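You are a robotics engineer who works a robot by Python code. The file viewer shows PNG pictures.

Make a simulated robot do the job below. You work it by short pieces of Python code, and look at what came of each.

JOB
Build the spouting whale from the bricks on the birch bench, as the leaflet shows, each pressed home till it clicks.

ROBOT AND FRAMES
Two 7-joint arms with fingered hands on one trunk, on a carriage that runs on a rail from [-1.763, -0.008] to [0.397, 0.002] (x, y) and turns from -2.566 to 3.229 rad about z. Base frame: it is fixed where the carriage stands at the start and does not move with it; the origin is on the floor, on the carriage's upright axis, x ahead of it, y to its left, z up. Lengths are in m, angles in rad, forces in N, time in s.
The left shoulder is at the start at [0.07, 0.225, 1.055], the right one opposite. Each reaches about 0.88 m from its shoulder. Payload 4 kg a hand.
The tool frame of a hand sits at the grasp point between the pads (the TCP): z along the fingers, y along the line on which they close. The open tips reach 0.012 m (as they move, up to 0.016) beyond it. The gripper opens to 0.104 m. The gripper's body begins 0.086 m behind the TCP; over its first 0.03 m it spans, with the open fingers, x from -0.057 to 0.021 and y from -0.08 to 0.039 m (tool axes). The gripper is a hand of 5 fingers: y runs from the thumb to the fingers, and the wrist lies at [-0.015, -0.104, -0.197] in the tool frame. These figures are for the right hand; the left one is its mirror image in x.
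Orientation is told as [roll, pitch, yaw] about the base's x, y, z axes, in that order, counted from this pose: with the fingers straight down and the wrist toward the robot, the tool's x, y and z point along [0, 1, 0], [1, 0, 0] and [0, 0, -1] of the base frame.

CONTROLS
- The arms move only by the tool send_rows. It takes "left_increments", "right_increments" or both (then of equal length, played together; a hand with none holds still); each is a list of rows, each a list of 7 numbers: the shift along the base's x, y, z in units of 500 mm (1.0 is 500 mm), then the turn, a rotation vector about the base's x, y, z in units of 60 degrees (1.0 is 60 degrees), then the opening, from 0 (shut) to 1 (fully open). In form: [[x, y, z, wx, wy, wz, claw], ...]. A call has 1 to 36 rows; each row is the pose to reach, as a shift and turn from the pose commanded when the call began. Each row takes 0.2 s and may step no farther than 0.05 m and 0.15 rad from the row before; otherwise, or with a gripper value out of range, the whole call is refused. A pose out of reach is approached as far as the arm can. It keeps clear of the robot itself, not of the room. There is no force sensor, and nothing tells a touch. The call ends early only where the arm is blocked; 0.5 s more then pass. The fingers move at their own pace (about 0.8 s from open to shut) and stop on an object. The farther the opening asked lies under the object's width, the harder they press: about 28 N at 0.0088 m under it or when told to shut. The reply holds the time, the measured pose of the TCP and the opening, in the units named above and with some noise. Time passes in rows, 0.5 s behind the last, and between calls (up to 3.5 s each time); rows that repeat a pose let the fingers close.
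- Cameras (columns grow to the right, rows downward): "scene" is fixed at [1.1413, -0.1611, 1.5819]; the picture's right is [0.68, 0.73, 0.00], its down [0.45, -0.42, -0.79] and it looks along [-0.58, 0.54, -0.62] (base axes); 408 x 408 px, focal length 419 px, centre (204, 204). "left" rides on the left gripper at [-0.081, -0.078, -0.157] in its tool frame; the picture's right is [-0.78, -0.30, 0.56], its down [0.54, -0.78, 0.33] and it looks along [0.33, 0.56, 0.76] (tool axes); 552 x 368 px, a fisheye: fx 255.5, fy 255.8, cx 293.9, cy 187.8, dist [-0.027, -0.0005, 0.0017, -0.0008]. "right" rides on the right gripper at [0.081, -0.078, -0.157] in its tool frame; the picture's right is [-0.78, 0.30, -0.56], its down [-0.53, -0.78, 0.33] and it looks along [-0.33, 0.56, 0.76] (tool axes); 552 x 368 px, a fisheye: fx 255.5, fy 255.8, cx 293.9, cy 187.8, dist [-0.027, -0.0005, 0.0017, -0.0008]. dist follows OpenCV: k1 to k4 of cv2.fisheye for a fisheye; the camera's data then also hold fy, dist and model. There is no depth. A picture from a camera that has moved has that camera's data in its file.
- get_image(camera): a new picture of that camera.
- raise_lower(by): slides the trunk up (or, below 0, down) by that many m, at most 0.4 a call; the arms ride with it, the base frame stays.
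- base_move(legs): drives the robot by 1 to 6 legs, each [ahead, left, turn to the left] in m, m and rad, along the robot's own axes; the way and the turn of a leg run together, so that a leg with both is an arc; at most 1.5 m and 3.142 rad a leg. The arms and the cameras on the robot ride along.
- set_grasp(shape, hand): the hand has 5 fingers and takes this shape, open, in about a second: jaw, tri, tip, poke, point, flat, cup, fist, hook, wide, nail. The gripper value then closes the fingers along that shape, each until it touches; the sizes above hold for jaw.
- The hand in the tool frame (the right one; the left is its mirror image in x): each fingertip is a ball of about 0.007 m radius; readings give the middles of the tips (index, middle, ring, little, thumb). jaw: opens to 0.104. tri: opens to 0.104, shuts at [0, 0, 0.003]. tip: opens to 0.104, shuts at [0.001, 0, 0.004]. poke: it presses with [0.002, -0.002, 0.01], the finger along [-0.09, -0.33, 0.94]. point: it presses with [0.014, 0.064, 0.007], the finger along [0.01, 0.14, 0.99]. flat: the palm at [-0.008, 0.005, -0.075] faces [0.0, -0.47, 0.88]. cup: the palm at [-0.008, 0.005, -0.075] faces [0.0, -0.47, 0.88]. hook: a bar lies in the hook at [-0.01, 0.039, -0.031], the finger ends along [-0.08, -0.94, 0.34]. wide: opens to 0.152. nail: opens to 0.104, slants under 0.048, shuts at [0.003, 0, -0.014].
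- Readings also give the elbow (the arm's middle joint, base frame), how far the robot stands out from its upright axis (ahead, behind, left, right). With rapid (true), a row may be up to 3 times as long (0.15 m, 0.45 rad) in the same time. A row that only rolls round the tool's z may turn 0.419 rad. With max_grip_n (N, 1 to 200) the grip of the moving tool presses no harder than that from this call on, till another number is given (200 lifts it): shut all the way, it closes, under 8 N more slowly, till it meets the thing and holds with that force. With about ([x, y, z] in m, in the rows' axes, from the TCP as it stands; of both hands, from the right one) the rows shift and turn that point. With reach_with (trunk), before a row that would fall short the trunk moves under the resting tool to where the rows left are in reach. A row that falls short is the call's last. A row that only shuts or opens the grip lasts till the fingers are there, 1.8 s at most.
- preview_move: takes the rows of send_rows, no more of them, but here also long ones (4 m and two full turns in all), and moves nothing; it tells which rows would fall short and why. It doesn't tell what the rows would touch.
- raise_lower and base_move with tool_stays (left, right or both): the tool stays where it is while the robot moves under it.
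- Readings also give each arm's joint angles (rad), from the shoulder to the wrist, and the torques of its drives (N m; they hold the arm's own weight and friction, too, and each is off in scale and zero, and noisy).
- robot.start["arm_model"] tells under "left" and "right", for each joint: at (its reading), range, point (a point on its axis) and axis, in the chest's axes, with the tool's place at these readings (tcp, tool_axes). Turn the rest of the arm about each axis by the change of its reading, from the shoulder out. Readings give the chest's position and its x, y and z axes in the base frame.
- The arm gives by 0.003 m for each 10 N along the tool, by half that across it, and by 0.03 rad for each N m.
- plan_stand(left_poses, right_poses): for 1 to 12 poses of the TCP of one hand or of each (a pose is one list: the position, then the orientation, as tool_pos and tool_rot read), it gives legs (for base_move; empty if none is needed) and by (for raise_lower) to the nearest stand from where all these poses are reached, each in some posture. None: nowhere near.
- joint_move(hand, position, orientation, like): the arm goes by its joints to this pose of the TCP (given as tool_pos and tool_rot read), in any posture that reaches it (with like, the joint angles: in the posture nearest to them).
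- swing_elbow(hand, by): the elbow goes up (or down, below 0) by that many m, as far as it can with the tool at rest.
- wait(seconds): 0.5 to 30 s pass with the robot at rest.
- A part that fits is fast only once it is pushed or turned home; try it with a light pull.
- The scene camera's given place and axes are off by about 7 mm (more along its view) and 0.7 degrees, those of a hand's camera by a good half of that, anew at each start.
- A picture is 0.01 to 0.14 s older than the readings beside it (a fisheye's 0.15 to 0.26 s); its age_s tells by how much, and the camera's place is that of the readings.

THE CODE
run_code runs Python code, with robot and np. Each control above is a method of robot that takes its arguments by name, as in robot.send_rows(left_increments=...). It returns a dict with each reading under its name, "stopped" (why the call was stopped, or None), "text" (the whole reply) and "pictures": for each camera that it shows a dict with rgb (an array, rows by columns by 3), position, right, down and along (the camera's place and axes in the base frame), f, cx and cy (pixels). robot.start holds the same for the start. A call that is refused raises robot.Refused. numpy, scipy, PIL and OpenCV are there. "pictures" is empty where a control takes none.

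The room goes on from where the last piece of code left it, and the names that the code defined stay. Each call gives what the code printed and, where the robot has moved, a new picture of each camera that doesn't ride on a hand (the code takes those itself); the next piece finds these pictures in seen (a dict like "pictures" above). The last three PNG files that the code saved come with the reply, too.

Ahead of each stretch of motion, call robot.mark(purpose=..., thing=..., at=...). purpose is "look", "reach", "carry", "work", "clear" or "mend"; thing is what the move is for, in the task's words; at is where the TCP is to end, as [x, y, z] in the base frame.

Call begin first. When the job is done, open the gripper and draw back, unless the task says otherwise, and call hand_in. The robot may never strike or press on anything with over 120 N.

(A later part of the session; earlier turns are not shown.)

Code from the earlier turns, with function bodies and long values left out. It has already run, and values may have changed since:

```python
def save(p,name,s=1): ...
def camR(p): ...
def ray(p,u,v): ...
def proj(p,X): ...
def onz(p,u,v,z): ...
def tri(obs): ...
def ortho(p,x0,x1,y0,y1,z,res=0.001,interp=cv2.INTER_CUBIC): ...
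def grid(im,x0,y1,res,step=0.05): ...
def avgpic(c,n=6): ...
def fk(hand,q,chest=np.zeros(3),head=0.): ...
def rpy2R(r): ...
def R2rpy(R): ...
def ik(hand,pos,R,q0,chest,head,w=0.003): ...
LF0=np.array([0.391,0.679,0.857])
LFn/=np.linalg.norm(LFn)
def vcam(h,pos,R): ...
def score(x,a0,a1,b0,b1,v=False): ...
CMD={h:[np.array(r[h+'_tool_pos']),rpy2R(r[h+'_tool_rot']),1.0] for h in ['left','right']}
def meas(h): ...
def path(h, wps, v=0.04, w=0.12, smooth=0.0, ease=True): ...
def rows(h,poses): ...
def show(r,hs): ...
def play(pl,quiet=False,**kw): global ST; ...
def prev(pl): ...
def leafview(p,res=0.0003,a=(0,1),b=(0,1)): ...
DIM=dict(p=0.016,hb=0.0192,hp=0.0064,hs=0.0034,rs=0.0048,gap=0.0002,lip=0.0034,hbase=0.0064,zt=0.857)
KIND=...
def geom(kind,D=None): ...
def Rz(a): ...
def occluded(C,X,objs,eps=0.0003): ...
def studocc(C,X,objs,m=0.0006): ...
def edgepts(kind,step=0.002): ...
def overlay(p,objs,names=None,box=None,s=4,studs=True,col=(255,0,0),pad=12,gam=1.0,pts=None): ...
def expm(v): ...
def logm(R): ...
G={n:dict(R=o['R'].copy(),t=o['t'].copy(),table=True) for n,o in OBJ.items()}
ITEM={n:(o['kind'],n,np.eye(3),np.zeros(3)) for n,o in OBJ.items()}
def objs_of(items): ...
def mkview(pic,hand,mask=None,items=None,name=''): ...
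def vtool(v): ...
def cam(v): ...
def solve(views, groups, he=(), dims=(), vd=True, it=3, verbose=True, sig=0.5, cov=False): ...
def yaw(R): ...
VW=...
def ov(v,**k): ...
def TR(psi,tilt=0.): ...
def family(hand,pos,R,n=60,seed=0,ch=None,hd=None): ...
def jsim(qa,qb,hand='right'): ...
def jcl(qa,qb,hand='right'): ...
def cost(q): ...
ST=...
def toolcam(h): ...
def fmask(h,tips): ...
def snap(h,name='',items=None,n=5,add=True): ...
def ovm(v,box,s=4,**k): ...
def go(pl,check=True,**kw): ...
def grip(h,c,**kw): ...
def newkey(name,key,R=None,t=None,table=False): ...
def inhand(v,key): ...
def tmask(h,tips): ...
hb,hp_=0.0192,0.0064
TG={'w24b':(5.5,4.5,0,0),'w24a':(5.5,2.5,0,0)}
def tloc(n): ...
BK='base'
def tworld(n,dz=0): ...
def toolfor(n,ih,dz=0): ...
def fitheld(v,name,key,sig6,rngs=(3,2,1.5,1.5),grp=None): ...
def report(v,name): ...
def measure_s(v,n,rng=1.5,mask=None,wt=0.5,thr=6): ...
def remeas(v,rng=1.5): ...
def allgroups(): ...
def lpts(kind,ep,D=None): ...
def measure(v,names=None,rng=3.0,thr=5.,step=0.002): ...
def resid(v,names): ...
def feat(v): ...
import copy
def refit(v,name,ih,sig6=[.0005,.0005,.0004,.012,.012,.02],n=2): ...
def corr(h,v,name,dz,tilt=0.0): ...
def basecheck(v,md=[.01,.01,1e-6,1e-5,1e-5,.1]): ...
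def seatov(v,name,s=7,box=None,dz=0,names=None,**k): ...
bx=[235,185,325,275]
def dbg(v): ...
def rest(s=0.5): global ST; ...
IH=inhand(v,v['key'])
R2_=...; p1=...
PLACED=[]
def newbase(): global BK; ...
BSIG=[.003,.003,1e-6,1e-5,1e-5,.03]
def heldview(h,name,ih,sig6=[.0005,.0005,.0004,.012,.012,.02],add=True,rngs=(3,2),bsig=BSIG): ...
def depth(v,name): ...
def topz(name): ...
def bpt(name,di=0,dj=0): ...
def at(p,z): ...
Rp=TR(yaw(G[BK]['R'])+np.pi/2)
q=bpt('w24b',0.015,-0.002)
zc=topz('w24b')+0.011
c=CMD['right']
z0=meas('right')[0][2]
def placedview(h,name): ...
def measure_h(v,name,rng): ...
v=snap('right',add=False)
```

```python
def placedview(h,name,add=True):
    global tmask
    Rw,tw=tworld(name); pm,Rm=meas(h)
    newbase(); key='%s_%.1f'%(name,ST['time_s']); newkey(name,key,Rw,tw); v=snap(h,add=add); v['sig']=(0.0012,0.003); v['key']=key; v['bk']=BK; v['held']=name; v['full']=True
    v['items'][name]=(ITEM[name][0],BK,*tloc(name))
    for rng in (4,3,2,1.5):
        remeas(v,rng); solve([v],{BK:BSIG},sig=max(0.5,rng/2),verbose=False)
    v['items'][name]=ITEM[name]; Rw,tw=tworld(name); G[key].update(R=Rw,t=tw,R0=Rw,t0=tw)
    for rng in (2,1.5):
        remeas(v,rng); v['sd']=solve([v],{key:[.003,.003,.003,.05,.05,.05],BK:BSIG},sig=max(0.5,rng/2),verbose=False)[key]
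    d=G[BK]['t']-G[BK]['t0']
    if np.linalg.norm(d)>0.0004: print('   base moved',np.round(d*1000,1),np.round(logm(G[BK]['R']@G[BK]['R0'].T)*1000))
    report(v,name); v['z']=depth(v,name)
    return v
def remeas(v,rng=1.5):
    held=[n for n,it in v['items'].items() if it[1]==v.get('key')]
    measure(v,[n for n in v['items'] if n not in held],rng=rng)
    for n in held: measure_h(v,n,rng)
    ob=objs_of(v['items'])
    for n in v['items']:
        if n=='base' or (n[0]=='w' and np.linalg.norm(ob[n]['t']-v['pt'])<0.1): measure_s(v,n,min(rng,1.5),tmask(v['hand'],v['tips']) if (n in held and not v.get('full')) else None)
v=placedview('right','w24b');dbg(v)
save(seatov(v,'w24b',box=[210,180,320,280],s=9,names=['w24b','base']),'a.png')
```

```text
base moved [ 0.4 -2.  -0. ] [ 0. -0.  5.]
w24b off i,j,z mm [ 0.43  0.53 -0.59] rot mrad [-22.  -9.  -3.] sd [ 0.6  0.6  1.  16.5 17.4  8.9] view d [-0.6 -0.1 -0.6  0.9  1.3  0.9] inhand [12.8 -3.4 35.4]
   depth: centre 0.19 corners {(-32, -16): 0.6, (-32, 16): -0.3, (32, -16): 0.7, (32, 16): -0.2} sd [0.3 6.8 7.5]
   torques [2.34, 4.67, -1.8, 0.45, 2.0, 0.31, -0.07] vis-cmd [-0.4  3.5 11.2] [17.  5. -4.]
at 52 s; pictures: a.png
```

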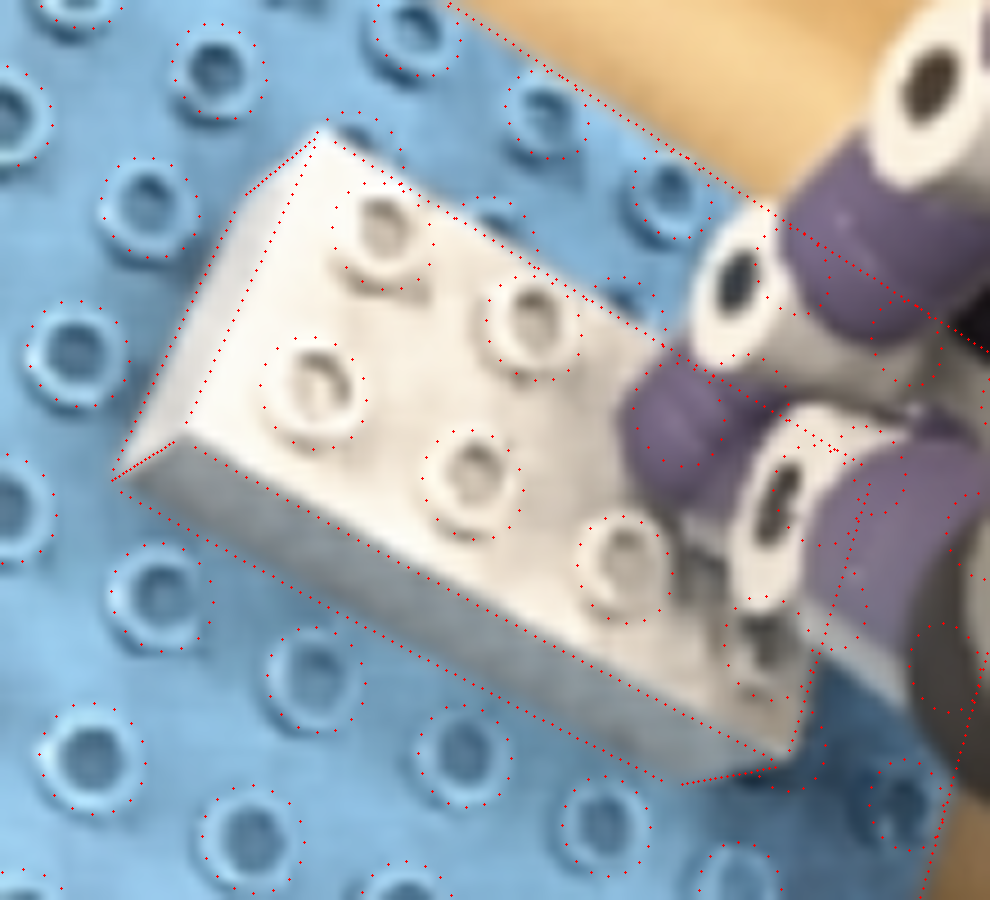

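```python
q=bpt('w24b',0.008,-0.0035)
play({'right':[(at(CMD['right'][0],zc-0.002),Rp,0),(at(CMD['right'][0],zc+0.004),Rp,0),(at(q,zc+0.004),Rp,0)]+[(at(q,zc+d),Rp,0) for d in (-0.002,-0.008,-0.013,-0.016)]},quiet=True);rest();show(ST,['right']);print(ST['right_fingertips'])
v=placedview('right','w24b');dbg(v)
save(seatov(v,'w24b',box=[210,180,320,280],s=9,names=['w24b','base']),'a.png')
```

```text
right t 54.0 pos [0.5418 0.4559 0.8985] err mm [-1.6  0.5 14.6] rot err mrad [10.  4. -1.] w 0.0 q [ 0.67  0.83 -1.32  2.12  0.2  -1.42  1.5 ] elb [0.84 0.25 1.13]
[[0.008, 0.0021, 0.0043], [-0.0095, 0.0, 0.0027], [-0.0244, -0.0048, -0.0651], [-0.0368, -0.0065, -0.0701], [0.0001, -0.0001, -0.0001]]
w24b off i,j,z mm [ 0.51  0.39 -0.64] rot mrad [  4. -10.  -2.] sd [ 0.8  0.9  1.4 20.1 20.9 11.3] view d [-1.3  0.5 -0.3  0.9  0.7  1. ] inhand [ 4.6  3.5 33.9]
   depth: centre -0.20 corners {(-32, -16): -0.1, (-32, 16): -0.2, (32, -16): -0.2, (32, 16): -0.3} sd [0.5 8.8 9.9]
   torques [1.92, 4.96, -2.3, -2.96, 1.61, 0.41, 0.02] vis-cmd [-2.8  0.5 14.6] [11.  5. -0.]
at 54 s; pictures: scene, a.png
```

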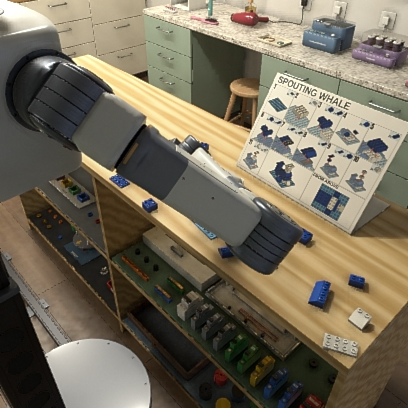

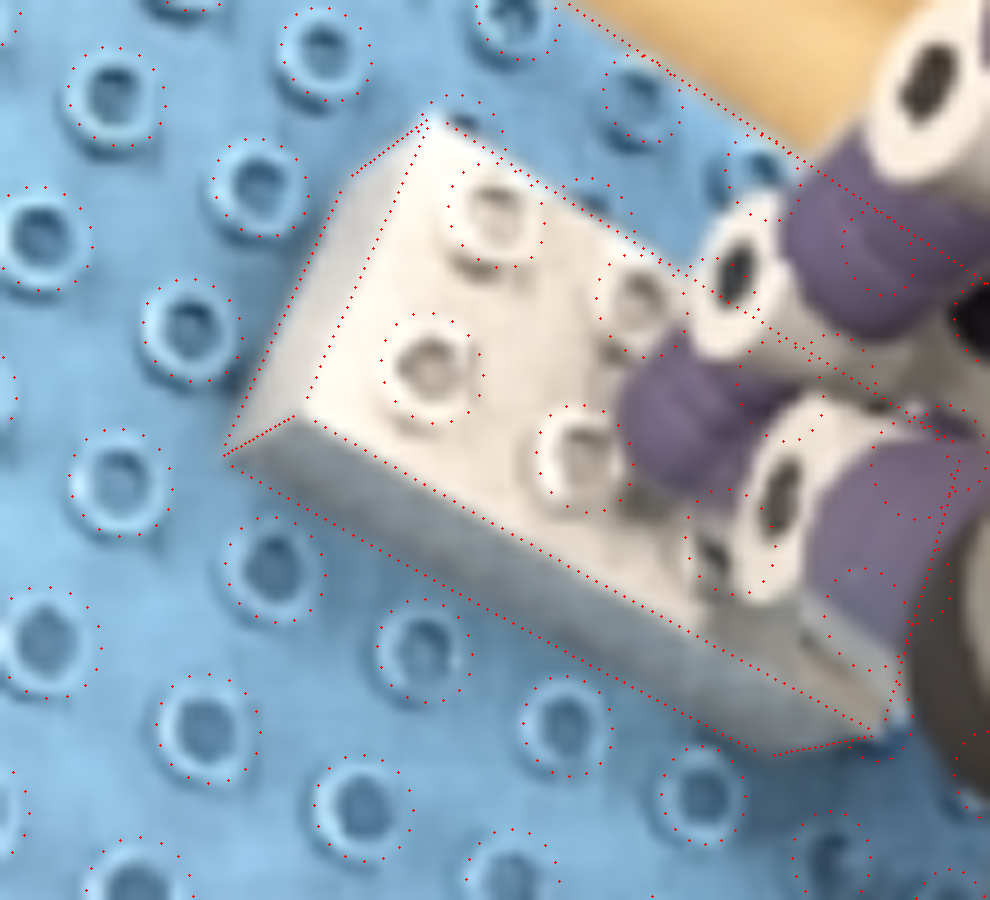

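```python
PI=np.pi
TG.update({'b24a':(2.5,3.5,0,PI/2),'b22b':(0.5,3.5,0,0),'s22b':(5.5,0.5,0,0),'s22a':(5.5,6.5,0,PI),
 'b24b':(4.5,3.5,hb,PI/2),'b24c':(6.5,3.5,hb,PI/2),'s24a':(2.5,3.5,hb,-PI/2),'b22a':(0.5,3.5,hb,0),
 'bp_b':(4.5,3.5,2*hb,PI/2),'kp':(6.5,3.5,2*hb,PI/2),'s24c':(4.5,3.5,2*hb+hp_,-PI/2),'s24b':(6.5,3.5,2*hb+hp_,PI/2),
 'b22c':(0.5,3.5,2*hb,0),'bp_a':(0.5,3.5,3*hb,PI/2),'w22b':(5.5,3.5,3*hb+hp_,0),'w22a':(5.5,3.5,4*hb+hp_,0),'ws':(8.5,3.5,0,PI/2),'wp':(5.5,3.5,5*hb+hp_,PI/2)})
def placed(n):
    if n not in PLACED: PLACED.append(n)
    ITEM[n]=(ITEM[n][0],BK,*tloc(n))
placed('w24b')
ql=np.array([0.42,-0.01,-0.86,1.68,0.32,-1.31,0.03])
for n,psi in [('w24a',-0.574),('b24a',1.36),('b22b',1.5),('b22b',-0.07),('s22a',1.12),('b24b',0.03),('s24a',1.68),('b22a',1.56),('kp',-0.07),('s24b',-0.276),('b22c',0.34),('bp_a',0),('w22a',0.675),('w22b',0.5)]:
    f=family('left',G[n]['t']+[0,0,0.02],TR(psi),14); f=f[(f[:,5]<0)&(f[:,7]>0.05)] if len(f) else f; print(n,psi,G[n]['t']);print(f)
for pos,psi in [(bpt('w24a'),-0.14),(bpt('s22a'),-0.14),(bpt('kp'),1.43),(bpt('w22a'),1.43),(bpt('w22a'),-0.14)]:
    f=family('left',pos+[0,0,0.02],TR(psi),14); f=f[(f[:,5]<0)&(f[:,7]>0.03)] if len(f) else f; print(pos,psi);print(f)
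```

```text
w24a -0.574 [0.377  0.5048 0.8589]
[[ 0.75  0.12 -0.81  1.12  1.24 -1.6  -1.52  0.41  0.13  0.3   1.08]]
b24a 1.36 [0.2167 0.5148 0.8589]
[[ 1.38  0.74 -2.09  1.86  0.41 -0.81  1.53  0.48 -0.07  0.31  1.25]
 [ 0.53  0.72 -0.99  1.86  0.4  -1.08  0.77  0.65 -0.06  0.2   1.09]
 [ 0.23  0.45 -0.52  1.86  0.29 -1.21  0.37  0.65  0.02  0.15  1.02]]
b22b 1.5 [0.3824 0.3367 0.8589]
[[ 1.12  0.27 -2.06  2.14  0.27 -1.61  2.01  0.38  0.08  0.35  1.16]
 [ 0.18  0.32 -1.17  2.14 -0.28 -1.6   1.06  0.38  0.07  0.13  0.99]]
b22b -0.07 [0.3824 0.3367 0.8589]
[[ 0.44  0.51 -1.04  1.97  1.   -1.19 -0.61  0.54  0.01  0.2   1.04]]
s22a 1.12 [0.6449 0.3691 0.8589]
[[ 0.38 -0.33 -1.26  1.39 -0.21 -1.36  0.84  0.08  0.28  0.19  1.02]]
b24b 0.03 [0.351  0.4222 0.8589]
[[ 0.53  0.5  -0.94  1.77  1.12 -1.18 -0.72  0.74  0.01  0.22  1.05]]
s24a 1.68 [0.1589 0.4447 0.8589]
[[ 1.22  0.94 -2.    2.1   0.25 -1.11  1.76  0.42 -0.11  0.25  1.23]
 [ 0.32  0.87 -0.91  2.1   0.19 -1.24  1.14  0.42 -0.09  0.14  1.1 ]
 [-0.06  0.43 -0.32  2.1   0.06 -1.31  0.56  0.42  0.02  0.06  1.  ]]
b22a 1.56 [0.0664 0.4936 0.8589]
[[ 1.36  1.1  -2.09  1.89  0.37 -0.69  1.48  0.48 -0.14  0.22  1.27]
 [ 0.45  1.07 -0.95  1.89  0.49 -0.88  0.91  0.62 -0.13  0.14  1.16]
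 [ 0.03  0.63 -0.21  1.89  0.44 -1.13  0.34  0.62 -0.04  0.08  1.04]]
kp -0.07 [0.3676 0.603  0.8589]
[[ 0.86  0.06 -0.7   0.84  1.16 -1.34 -1.31  0.46  0.14  0.33  1.1 ]]
s24b -0.276 [0.2545 0.4223 0.8589]
[[ 0.51  0.62 -0.81  1.69  1.39 -1.38 -1.21  0.63 -0.03  0.21  1.07]]
b22c 0.34 [0.2521 0.6526 0.8589]
[[ 0.84  0.23 -0.59  0.86  1.14 -1.22 -1.11  0.63  0.09  0.32  1.1 ]
 [ 1.46 -0.33  2.33  0.86 -1.34 -1.12 -2.07  0.08  0.24  0.39  1.26]]
bp_a 0 [0.2225 0.3453 0.8589]
[[ 0.28  0.91 -0.79  2.03  1.31 -1.09 -0.91  0.49 -0.1   0.13  1.1 ]]
w22a 0.675 [-0.0152  0.4662  0.8589]
[[ 0.11  0.94 -0.22  1.55  1.47 -1.08 -0.98  0.93 -0.11  0.09  1.11]
 [ 0.42  0.02  0.81  1.55  0.38 -1.92 -1.57  0.09  0.13  0.21  1.01]
 [ 1.07 -0.21  1.68  1.55 -0.62 -1.82 -2.34  0.18  0.2   0.36  1.15]]
w22b 0.5 [0.4712 0.5883 0.8589]
[[ 0.78  0.02 -0.93  1.1   0.83 -1.01 -0.38  0.42  0.16  0.31  1.08]]
[0.5315 0.4284 0.8653] -0.14
[[ 0.91  0.1  -1.4   1.4   1.26 -0.98 -0.61  0.5   0.14  0.33  1.11]]
[0.5402 0.4918 0.8653] -0.14
[[ 0.85 -0.05 -1.14  1.1   1.21 -1.13 -0.87  0.35  0.19  0.32  1.1 ]]
[0.5495 0.4421 0.9037] 1.43
[[ 1.38 -0.18 -1.99  1.58  0.7  -1.33  1.87  0.22  0.23  0.39  1.24]
 [ 0.46 -0.2  -1.11  1.58 -0.2  -1.58  0.93  0.2   0.24  0.22  1.02]]
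[0.5336 0.4442 0.9485] 1.43
[[ 1.53 -0.14 -1.99  1.7   0.81 -1.32  1.91  0.26  0.21  0.4   1.29]
 [ 0.49 -0.2  -1.06  1.7  -0.18 -1.7   0.87  0.2   0.24  0.23  1.03]]
[0.5336 0.4442 0.9485] -0.14
[[ 1.09  0.11 -1.41  1.48  1.39 -1.04 -0.51  0.52  0.13  0.36  1.16]
 [ 0.68 -0.08 -0.86  1.48  0.93 -1.48 -0.71  0.32  0.19  0.29  1.06]]
at 54 s; pictures: none, as the robot has not moved
```

```python
def handpts(h,c,shape='tri'):
    sx=1 if h=='right' else -1; w=max(0.107*c/2+0.007,0.0); P_=[]
    for x in (0.009,-0.009):
        T=np.array([sx*x,w,0.0045]);K=np.array([sx*x,0.028,-0.072]);d=T-K;L=np.linalg.norm(d);nr=np.array([0,d[2],-d[1]])/L;b=0.44*np.sqrt(max(0.088**2-L**2,0.0001))
        P_+=[[*T,0.0075],[*(K+0.75*d+nr*b*0.5),0.008],[*(K+0.45*d+nr*b*0.7),0.0095],[*K,0.012]]
    T=np.array([0,-w,0.0035]);K=np.array([sx*0.002,-0.03,-0.09]);d=T-K
    P_+=[[*T,0.008],[*(K+0.75*d),0.01],[*(K+0.45*d),0.012],[*(K+0.15*d),0.019]]
    P_+=[[-sx*0.025,-0.006,-0.055,0.008],[-sx*0.037,-0.007,-0.062,0.008],[-sx*0.028,0.018,-0.04,0.01],[-sx*0.043,0.015,-0.048,0.01],[-sx*0.017,0,-0.10,0.042],[-sx*0.015,-0.104,-0.197,0.06],[-sx*0.015,-0.05,-0.15,0.05],[sx*0.081,-0.078,-0.157,0.03]]
    return np.array(P_)
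def clear(h,poses,held=None,ih=None,skip=(),other=None):
    objs={n:o for n,o in objs_of(ITEM).items() if n!=held and n not in skip}; best={}
    seq=[tuple(CMD[h])]+list(poses); oh='left' if h=='right' else 'right'
    for i,(a,b) in enumerate(zip(seq[:-1],seq[1:])):
        for s in (0.5,1):
            p=a[0]+s*(b[0]-a[0]);R=expm(s*logm(b[1]@a[1].T))@a[1]; c=a[2]+s*(b[2]-a[2])
            if held: c=(np.ptp((geom(ITEM[held][0])[0]@ih[1].T)[:,1])-0.004)/0.107
            H=handpts(h,c); X=p+H[:,:3]@R.T; r=H[:,3]
            if held:
                x=lpts(ITEM[held][0],edgepts(ITEM[held][0],0.006))[0]; X=np.vstack([X,p+(x@ih[1].T+ih[0])@R.T]); r=np.r_[r,np.zeros(len(x))]
            res={'leaflet':np.where((X[:,0]>0.39-r)&(X[:,0]<0.84+r),(X-LF0)@LFn-r,1).min(),'table':(X[:len(H),2]-r[:len(H)]).min()-DIM['zt']}
            for n,o in objs.items():
                V=geom(o['kind'])[0]; hi=V.max(0)+[0,0,DIM['hs']]; x=(X-o['t'])@o['R']
                res[n]=(np.linalg.norm(np.maximum(np.maximum(x-hi,V.min(0)-x),0),axis=1)-r).min()
            oc=CMD[oh] if other is None else other[min(i,len(other)-1)]
            H2=handpts(oh,oc[2]); X2=oc[0]+H2[:,:3]@oc[1].T; res['otherhand']=(np.linalg.norm(X[:,None]-X2[None],axis=2)-r[:,None]-H2[:,3][None]).min()
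            for n,d in res.items():
                if d<best.get(n,(9,))[0]: best[n]=(d,i)
    out=sorted(best.items(),key=lambda x:x[1][0])[:4]
    print(h,len(poses),'rows, clearance mm:',[(n,round(d*1000,1),i) for n,(d,i) in out],'other',round(best['otherhand'][0]*1000)); return {n:d for n,(d,i) in best.items()}
def gpose(n,psi,zin=0.0175,dy=0.0,dz=0.0):
    g=G[ITEM[n][1]]; R=TR(psi)
    return g['t']+g['R']@np.array([0,dy,0])+[0,0,zin+dz]+R@np.array([0,0.0015,0]),R
def npsi(n,psi):
    a=yaw(G[ITEM[n][1]]['R']); return a+np.round((psi-a)/(PI/2))*PI/2
c=CMD['right']; pm=meas('right')[0]
pr,Rr=gpose('s22b',npsi('s22b',0.41),dy=0.004,dz=0.04)
plr=[(at(c[0],pm[2]-0.006),c[1],0),(at(c[0],pm[2]+0.004),c[1],0)]
sv=CMD['right'];CMD['right']=list(plr[-1]); plr+=path('right',[(at(c[0],0.945),c[1],0.1,0.03),(pr+[-0.03,-0.01,0.02],Rr,0.48),(pr,Rr,0.48)],smooth=1);CMD['right']=sv
pl_,Rl_=gpose('w24a',npsi('w24a',-0.57),dz=0.04)
pll=path('left',[(pl_+[-0.03,-0.01,0.04],Rl_,0.8),(pl_,Rl_,0.78,0.025)],smooth=1,w=0.14,v=0.045)
clear('right',plr,other=pll,skip=['w24b']);clear('left',pll,other=plr)
robot.mark(purpose="reach",thing="white 2x4 brick",at=list(pl_-[0,0,0.04]))
if go({'right':plr,'left':pll}):
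    ST=robot.set_grasp(shape='tri',hand='left');CMD['left'][2]=1.0;show(ST,['left','right'])
    vl=snap('left');vr=snap('right');save(np.vstack([vl['pic']['rgb'],vr['pic']['rgb']]),'k.png',2)
```

```text
right 16 rows, clearance mm: [('base', np.float64(6.5), 0), ('table', np.float64(17.3), 0), ('s22b', np.float64(26.1), 15), ('s24c', np.float64(44.4), 15)] other 355
left 20 rows, clearance mm: [('w24a', np.float64(26.1), 19), ('base', np.float64(38.5), 19), ('table', np.float64(45.5), 19), ('b24b', np.float64(45.9), 19)] other 347
right t 58.3 pos [0.9127 0.5162 0.9167] err mm [ 1.8 -0.7  0.3] rot err mrad [1. 3. 1.] w 0.0489 q [ 0.65  1.25 -1.03  1.64  0.6  -1.3   1.76] elb [0.93 0.18 1.23]
left t 58.3 pos [0.3764 0.503  0.9136] err mm [-1.9 -1.  -2.8] rot err mrad [-3.  2.  1.] w 0.08 q [ 0.8   0.17 -0.86  1.21  1.32 -1.61 -1.43] elb [0.11 0.32 1.09]
left t 59.2 pos [0.3763 0.503  0.9139] err mm [-2.  -1.  -2.5] rot err mrad [-1.  1.  1.] w 0.102 q [ 0.8   0.17 -0.86  1.21  1.32 -1.61 -1.43] elb [0.11 0.31 1.09]
right t 59.2 pos [0.9126 0.5161 0.9169] err mm [ 1.7 -0.8  0.5] rot err mrad [1. 3. 1.] w 0.0489 q [ 0.65  1.25 -1.03  1.64  0.6  -1.3   1.76] elb [0.93 0.18 1.23]
at 59 s; pictures: scene, k.png
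```

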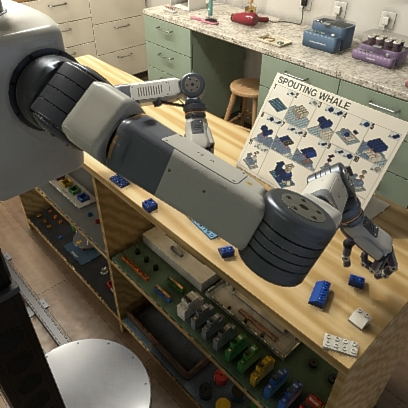

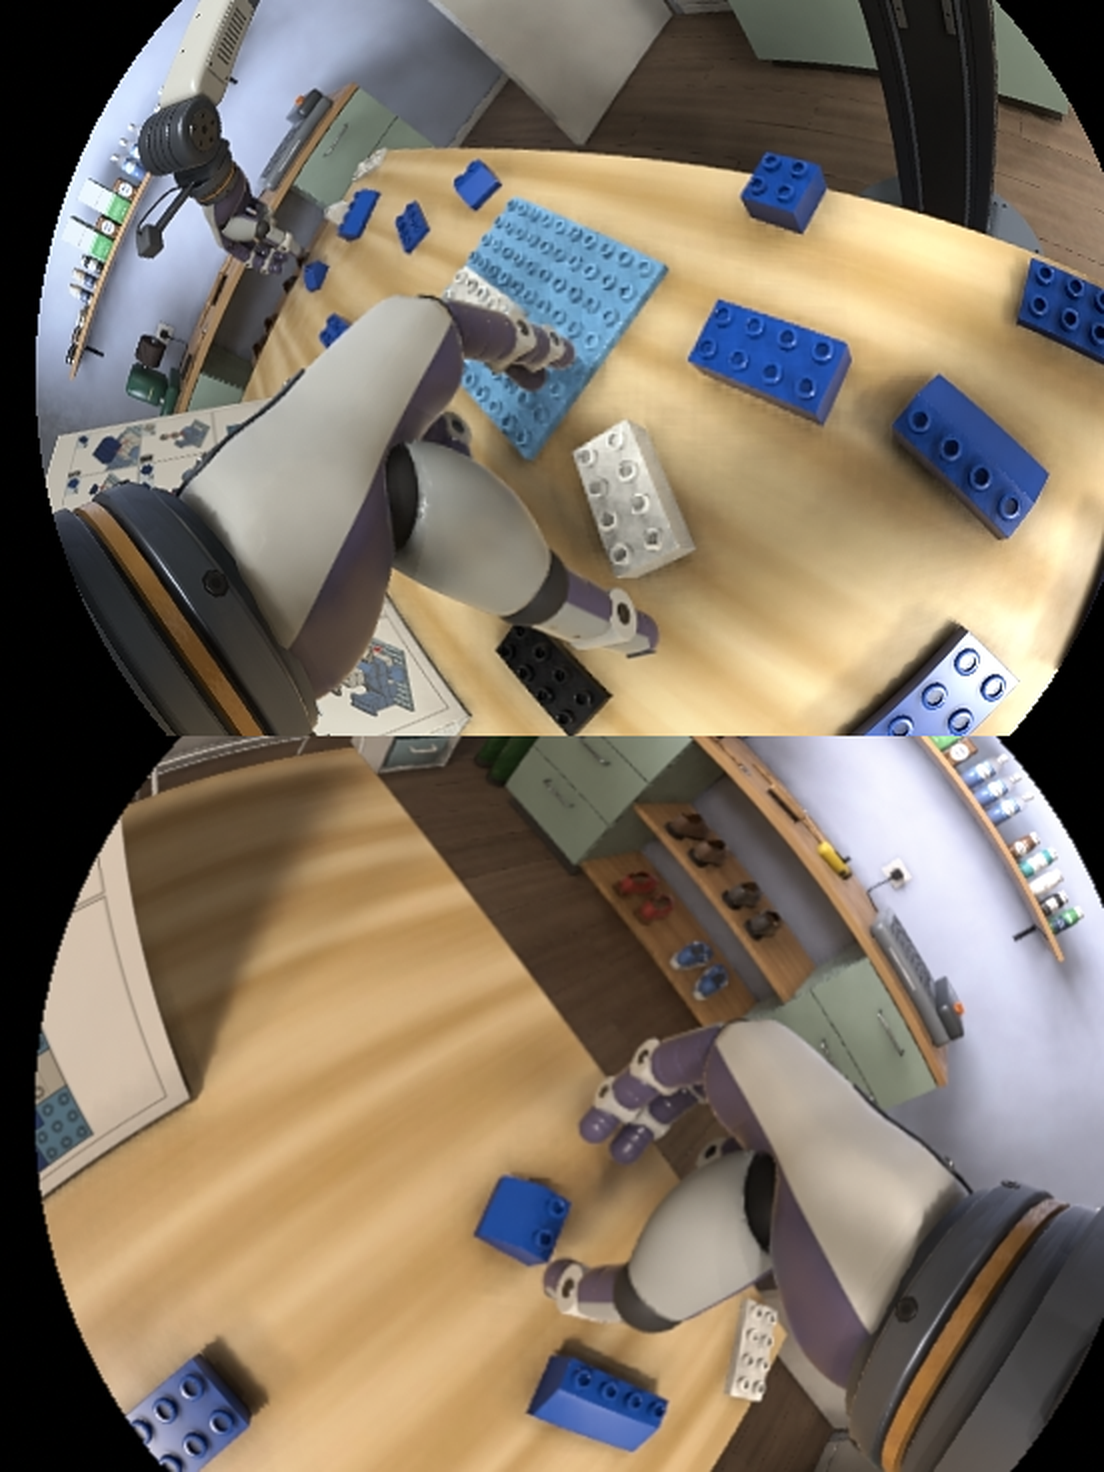

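```python
newbase()
for u in (vl,vr): u['items']=dict(ITEM);u['sig']=(0.001,0.002)
for u in (vl,vr):
    for rng in (5,3,2): measure(u,rng=rng); solve([u],{},sig=rng/2,verbose=False)
    u['d'][:]=u['d']
BV=[u for u in VW if u['name'] in('L0','L1','L2','R0','R1','R2','K1','K2','r24.5','r26.0','r27.7','r34.5','r41.7')]+[vl,vr]
for u in BV:
    if u['name'] in('r27.7','r34.5','r41.7'): u['sig']=(0.001,0.002)
def bgroups(views):
    gs={}
    for u in views:
        for n,it in u['items'].items(): gs[it[1]]='planar' if G[it[1]]['table'] else 'full'
    return gs
def bundle(n=2,rem=None,verbose=True,rng=1.5):
    for i in range(n):
        for u in (BV if rem is None else rem): remeas(u,rng)
        solve(BV,bgroups(BV),he=('left','right'),dims=('zt',),verbose=verbose and i==n-1,sig=max(0.5,rng/2))
bundle(2,rem=[vl,vr],verbose=False,rng=3);bundle(2)
save(np.hstack([ovm(vl,[230,90,430,340],s=4),ovm(vr,[230,140,340,350],s=4,names=['s22b','s24c'])[:1000] if False else np.pad(ovm(vr,[230,140,340,360],s=4),((0,120),(0,0),(0,0)))]),'a.png')
for n in ['w24a','s22b']: print(G[n]['t'],yaw(G[n]['R']))
```

```text
L0 1794 med|r| 0.16 d [-0.4 -1.5 -0.8  3.3 -0.9 -0.3]
  L1 844 med|r| 0.23 d [ 2.3 -0.1 -3.4  1.5  0.6  0.9]
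  L2 1038 med|r| 0.15 d [-0.3  1.4 -1.6  1.7 -4.  -2.8]
  R0 921 med|r| 0.15 d [-2.3 -0.7 -0.6  0.6 -1.5  0.4]
  R1 350 med|r| 0.23 d [ 2.4 -0.8 -0.7 -0.4 -2.3 -2.4]
  R2 1591 med|r| 0.15 d [  3.9  -1.1   0.2   0.8  -2.  -12.6]
  K1 113 med|r| 0.11 d [ 0.2 -0.2  0.1 -1.  -0.7 -2.8]
  K2 55 med|r| 0.14 d [-0.7  0.7 -0.8  3.3  3.1 -0.1]
  r24.5 1256 med|r| 0.12 d [ 0.6 -0.1 -0.6  0.8  2.4  1. ]
  r26.0 799 med|r| 0.09 d [ 0.  -0.6  1.3 -1.  -0.3  0.8]
  r27.7 825 med|r| 0.09 d [ 0.1 -0.7  0.3 -1.1  0.   0.6]
  r34.5 1495 med|r| 0.13 d [-1.   0.5 -0.   0.2  0.2  2.2]
  r41.7 1522 med|r| 0.13 d [-0.1  1.   0.5 -0.1 -0.7  0.4]
  l59.2 1491 med|r| 0.14 d [-0.2  0.   0.4  0.1  0.6  0.5]
  r59.2 302 med|r| 0.13 d [ 0.4 -0.2 -0.4 -0.2 -0.5 -0.4]
 HE left [-4.   3.2  3.4  1.8 -4.5  0.4] +- [1.3 1.1 1.7 1.8 2.  2.3]
 HE right [ 4.1 -4.9 -1.8 -1.6  0.8 -0.2] +- [0.9 0.9 1.6 1.3 1.1 1.9]
  zt 859.08 +- 1.55
[0.3771 0.5054 0.8591] -0.5733426257856143
[0.9081 0.5213 0.8591] -2.7262664909792784
at 59 s; pictures: a.png
```

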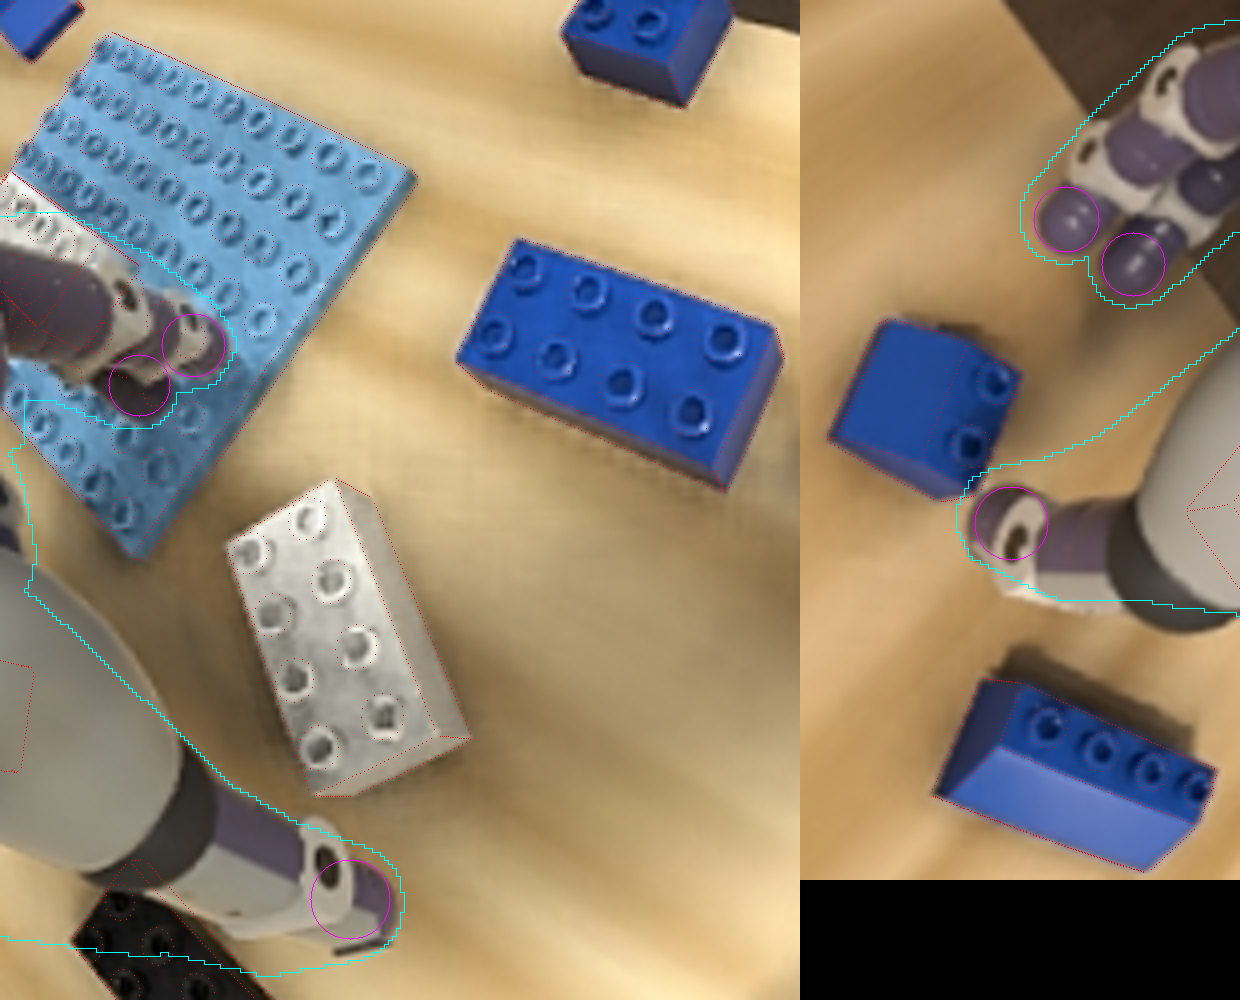

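```python
def rebase(v):
    h=v['hand']; pt,Rt=vtool(v); CMD[h]=[pt.copy(),Rt.copy(),CMD[h][2]]; v['cmd']=[np.copy(x) for x in CMD[h]]
def cmask(v,name): return v
def graspview(h,name):
    key=name+'_g%.0f'%ST['time_s']; old=ITEM[name][1]; newbase(); newkey(name,key,table=True); v=snap(h); v['sig']=(0.001,0.002); v['key']=key; v['held']=name
    for rng in (3,2):
        measure(v,[n for n in v['items'] if n!=name],rng=rng); solve([v],{},sig=max(0.5,rng/2),verbose=False)
    G[key].update(R0=G[old]['R'].copy(),t0=G[old]['t'].copy())
    for rng in (4,3,2,1.5,1.5):
        remeas(v,rng); s=solve([v],{key:[.005,.005,.0002,.008,.008,.1],BK:BSIG},sig=max(0.5,rng/2),verbose=False)
    ih=inhand(v,key); print(name,'moved',np.round((G[key]['t']-G[old]['t'])*1000,1),np.round(logm(G[key]['R']@G[old]['R'].T)*1000),'inhand',np.round(ih[0]*1000,1),'view d',np.round(v['d']*1000,1),'tips',np.round(v['tips'][[0,1,4]]*1000).tolist())
    return v,ih
def hbox(v,name,pad=25):
    o=objs_of(v['items'])[name]; uv=proj(cam(v),geom(o['kind'])[0]@o['R'].T+o['t'])
    return [max(0,int(uv[:,0].min()-pad)),max(0,int(uv[:,1].min()-pad)),min(552,int(uv[:,0].max()+pad)),min(368,int(uv[:,1].max()+pad))]
def pick(h,name,psi,op,zin=0.0175,dy=0.0):
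    p,R=gpose(name,npsi(name,psi),zin,dy)
    pl=path(h,[(p+[0,0,0.022],R,op,0.025),(p,R,op,0.014)],smooth=0.6); pl+=[(p,R,op),(p,R,0.0)]
    cl=clear(h,pl[:-1])
    if min(cl.values())<0.001: print('too close');return None,None
    if not go({h:pl}): return None,None
    return graspview(h,name)
rebase(vl);rebase(vr)
v,IH=pick('left','w24a',-0.57,0.76)
save(ovm(v,hbox(v,'w24a',40),s=6,mp=True),'a.png')
```

```text
left 5 rows, clearance mm: [('table', np.float64(5.5), 3), ('w24a', np.float64(6.4), 4), ('base', np.float64(12.1), 3), ('b24b', np.float64(36.9), 2)] other 353
left t 61.9 pos [0.379  0.5052 0.8774] err mm [0.6 0.6 0.8] rot err mrad [-1.  1.  0.] w 0.0586 q [ 0.78  0.14 -0.88  1.1   1.3  -1.55 -1.51] elb [0.12 0.31 1.09]
w24a moved [-1.2  0.7 -0. ] [ 2. -2.  0.] inhand [-0.6 -4.  17.9] view d [-0.2 -0.6  0.3 -0.8  1.   0.3] tips [[-9.0, 35.0, 4.0], [8.0, 36.0, 3.0], [0.0, -39.0, 4.0]]
at 62 s; pictures: scene, a.png
```

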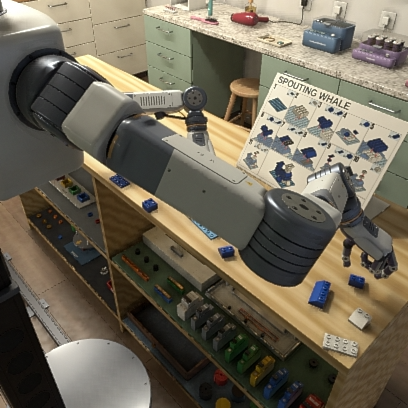

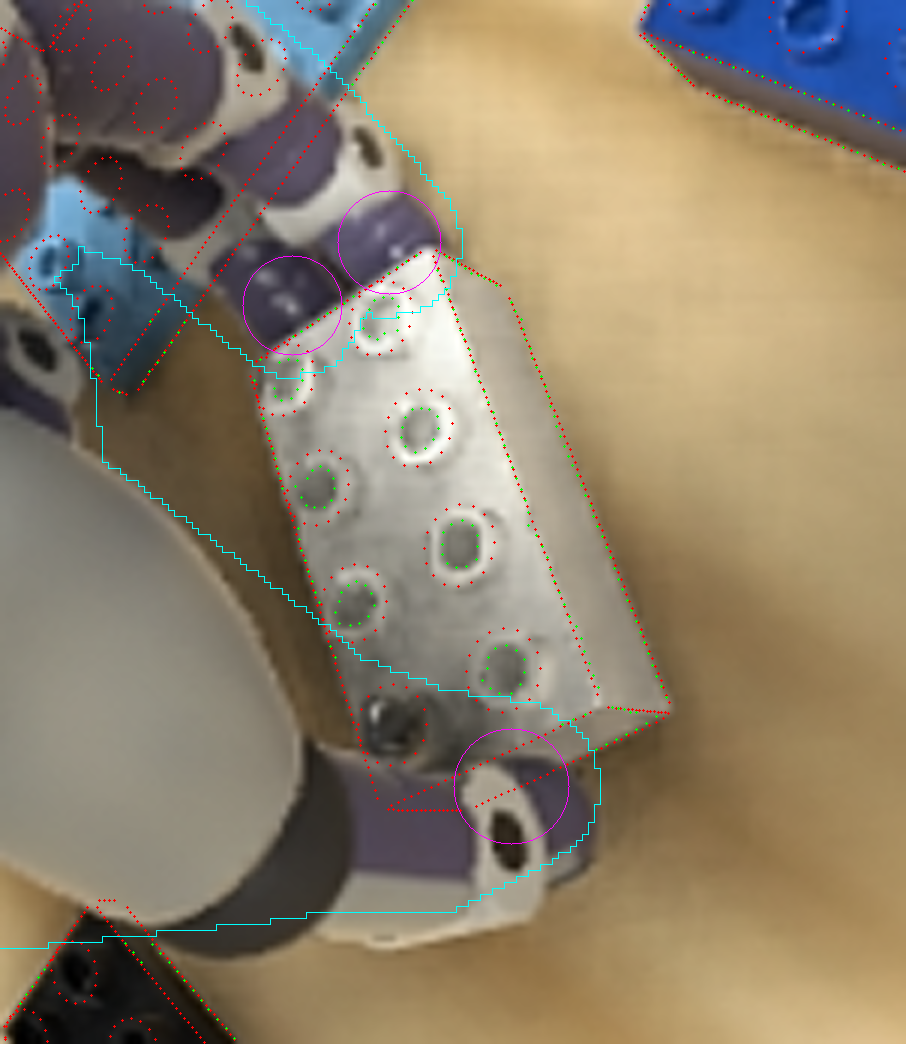

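```python
_fm=fmask
def fmask(h,tips):
    t=np.array(tips); t2=t.copy(); t2[4,1]-=0.006
    return _fm(h,t)&_fm(h,t2)
SYM={'b24':2,'p24':2,'b22':4,'s24':1,'s22':1}
def choose(name,ih,psi):
    i,j,z,a=TG[name]; n=SYM[ITEM[name][0]]; best=None
    for k in range(n):
        TG[name]=(i,j,z,a+k*2*PI/n); R=toolfor(name,ih)[1]; e=np.linalg.norm(logm(R@TR(psi).T))
        if best is None or e<best[0]: best=(e,TG[name])
    TG[name]=best[1]; assert best[0]<0.2,best
def carry(h,name,ih,psi,label,away=(0,0),hover=0.008,clearz=None,via=(),run=True,other=None,w=0.13):
    choose(name,ih,psi); c=CMD[h]; p,R=toolfor(name,ih,hover); p=p+G[BK]['R']@np.array([*away,0])
    zt_=max(p[2]+0.022,c[0][2]+0.04) if clearz is None else DIM['zt']+clearz+ih[0][2]
    wps=[(at(c[0],c[0][2]+0.025),c[1],0,0.022)]
    d=p-c[0]; rv=logm(R@c[1].T)
    wps+=[(at(c[0]+0.3*d,zt_),expm(0.3*rv)@c[1],0)] if not via else [(np.array(x[0]),TR(x[1]),0) for x in via]
    wps+=[(at(p,zt_),R,0),(p,R,0,0.014)]
    pl=path(h,wps,smooth=0.7,w=w); pl+=[pl[-1]]
    cl=clear(h,pl,held=name,ih=ih,other=other)
    if not run or min(cl.values())<0.001: print('not run'); return None
    robot.mark(purpose="carry",thing=label,at=list(toolfor(name,ih)[0]))
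    oh='left' if h=='right' else 'right'
    if not go({h:pl,**({oh:other} if other else {})},quiet=True): return None
    rest(); show(ST,[h]); return hoverview(h,name,ih)
def hoverview(h,name,ih):
    v=heldview(h,name,ih,sig6=[.001,.001,.0004,.012,.012,.03]); report(v,name); dbg(v); rebase(v); return v
rebase(v)
v=carry('left','w24a',IH,-0.137,"white 2x4 brick",away=(0,-0.003),clearz=0.04)
if v: save(ovm(v,hbox(v,'w24a',50),s=6,mp=True),'a.png')
```

```text
left 11 rows, clearance mm: [('w24b', np.float64(3.3), 7), ('base', np.float64(3.6), 9), ('table', np.float64(8.6), 0), ('b24b', np.float64(36.6), 0)] other 205
left t 64.8 pos [0.5357 0.4289 0.8909] err mm [ 0.3  2.8 -0.4] rot err mrad [ 2. -0. -2.] w 0.0502 q [ 0.62 -0.02 -1.    1.4   0.95 -1.28 -0.76] elb [0.18 0.27 1.04]
w24a off i,j,z mm [ 2.56 -0.46  7.47] rot mrad [ 9.  4. -1.] sd [0.3 0.2 0.4 8.8 9.8 7.2] view d [ 0.5 -0.8 -0.6 -1.   0.5 -0.1] inhand [ 0.  -2.4 17.8]
   torques [14.0, -6.29, 4.13, 6.95, 0.47, 0.49, 0.07] vis-cmd [ 1.   1.9 -0.6] [ 2.  0. -2.]
at 65 s; pictures: scene, a.png
```

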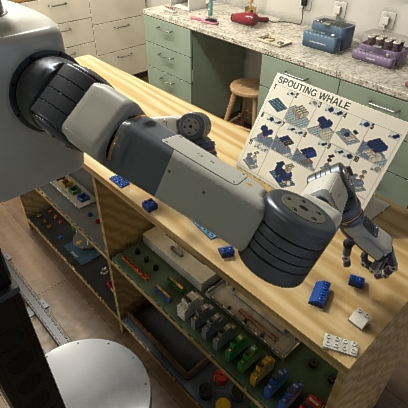

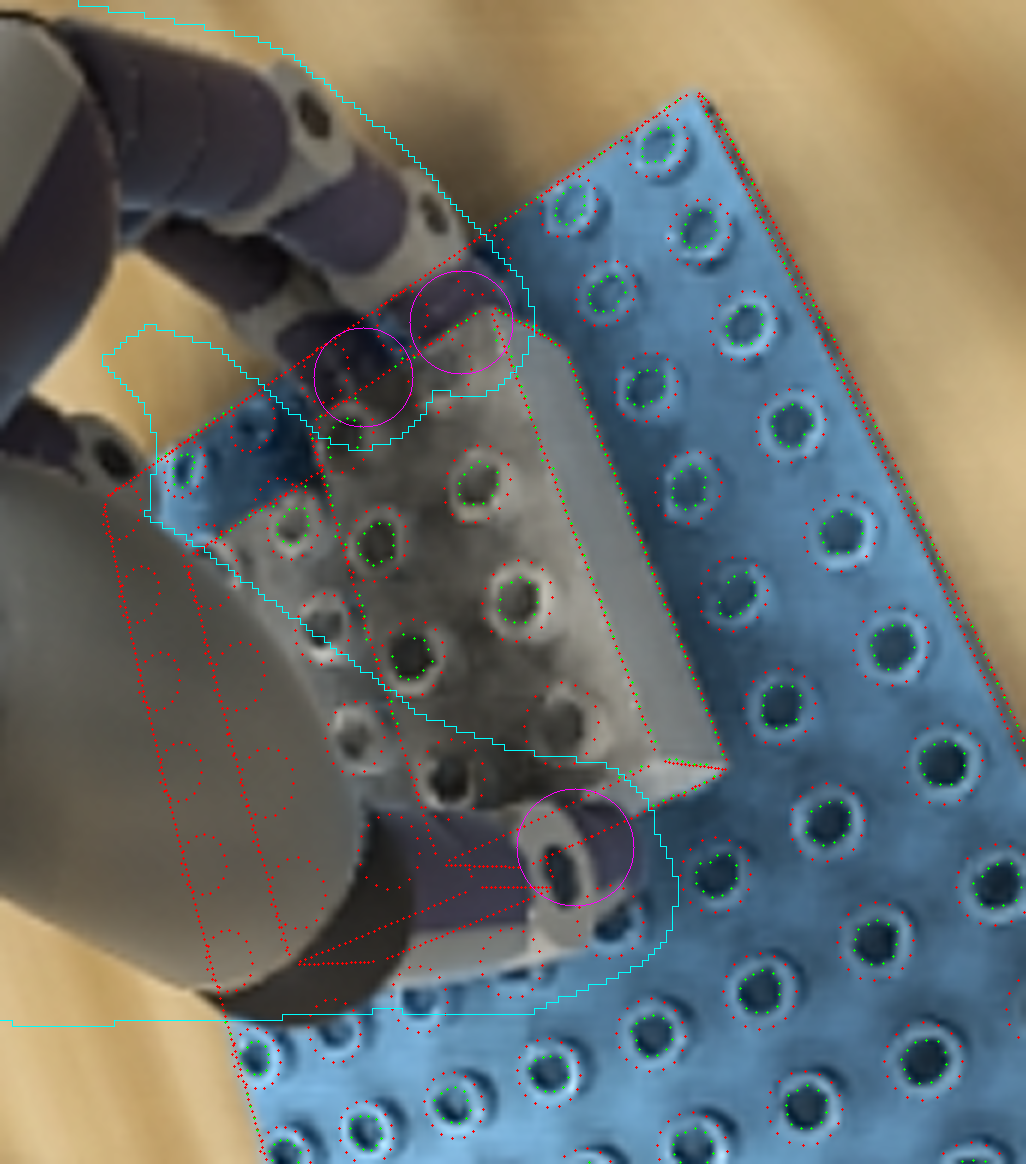

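```python
def align(h,v,name,dz=0.0042,tilt=0.4):
    ih=inhand(v,v['key']); p,R=corr(h,v,name,dz,tilt); c=CMD[h]
    play({h:[(at(p,(p[2]+c[0][2])/2),R,0),(p,R,0)]},quiet=True); rest()
    return hoverview(h,name,ih)
def seat(h,v,name,over=0.006,tilt=0.0):
    ih=inhand(v,v['key']); p,R=corr(h,v,name,0.0,tilt); z=CMD[h][0][2]-p[2]
    robot.mark(purpose="work",thing=LABEL[name],at=list(p))
    ds=[d for d in (0.005,0.002) if d<z-0.001]+list(np.linspace(-0.001,-over,max(2,int(np.ceil(over/0.004))+1)))
    play({h:[(p+[0,0,d],R,0) for d in ds]},quiet=True); rest(); show(ST,[h])
    u=heldview(h,name,ih,sig6=[.001,.001,.002,.03,.03,.03]); report(u,name); dbg(u); u['z']=depth(u,name); return u
LABEL={n:{'w':'white ','b':'blue ','s':'blue ','k':'black '}[n[0]]+{'b24':'2x4 brick','b22':'2x2 brick','p24':'2x4 plate','s24':'2x4 slope','s22':'2x2 slope'}[ITEM[n][0]] for n in TG}
def off(v,name):
    Rw,tw=tworld(name); g=G[v['key']]; return (g['t']-tw)*1000,logm(g['R']@Rw.T)*1000
v=align('left',v,'w24a')
e,a=off(v,'w24a')
if np.hypot(*e[:2])<1.0 and abs(a[2])<18:
    v=seat('left',v,'w24a',0.008)
    save(seatov(v,'w24a',box=hbox(v,'w24a',25),s=8,names=['w24a','base','w24b']),'a.png')
```

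```text
w24a off i,j,z mm [ 0.73 -0.88  4.21] rot mrad [12.  2.  8.] sd [ 0.3  0.3  0.4  9.2 10.   7.8] view d [ 0.6 -0.4  0.5  0.   0.9 -0. ] inhand [-0.2 -2.3 17.9]
   torques [14.11, -6.7, 4.15, 6.92, 0.49, 0.49, 0.08] vis-cmd [ 0.6 -0.7  0.1] [ 3.  1. -1.]
at 66 s; pictures: scene
```

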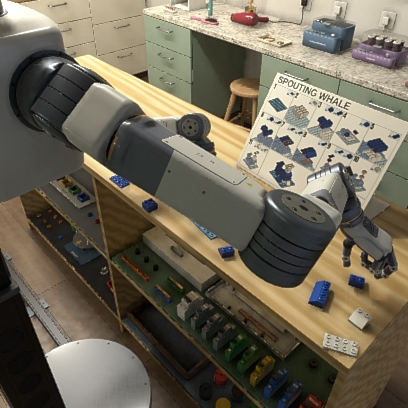

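```python
v=seat('left',v,'w24a',0.008,tilt=0.4)
save(seatov(v,'w24a',box=hbox(v,'w24a',25),s=8,names=['w24a','base','w24b']),'a.png')
```

```text
left t 67.8 pos [0.5329 0.4289 0.8849] err mm [-1.1 -0.4  9.5] rot err mrad [  1. -13.  -1.] w 0.0501 q [ 0.62 -0.02 -1.    1.37  0.97 -1.26 -0.8 ] elb [0.18 0.27 1.04]
   base moved [-0.2  0.4 -0. ] [-0. -0.  1.]
w24a off i,j,z mm [ 0.77 -0.52  2.1 ] rot mrad [  3. -14.  -5.] sd [ 0.5  0.4  0.8 13.1 14.9  9. ] view d [ 0.6  0.1  0.2  4.5  2.6 -0.9] inhand [-0.3 -2.3 17.4]
   torques [8.66, -2.4, 0.65, 1.82, -0.63, 0.12, -0.11] vis-cmd [ 0.4 -0.3  9.7] [  7. -10.  -3.]
   depth: centre 1.73 corners {(-32, -16): 2.1, (-32, 16): 2.8, (32, -16): 0.7, (32, 16): 1.3} sd [ 0.5  9.7 10.7]
at 68 s; pictures: scene, a.png
```

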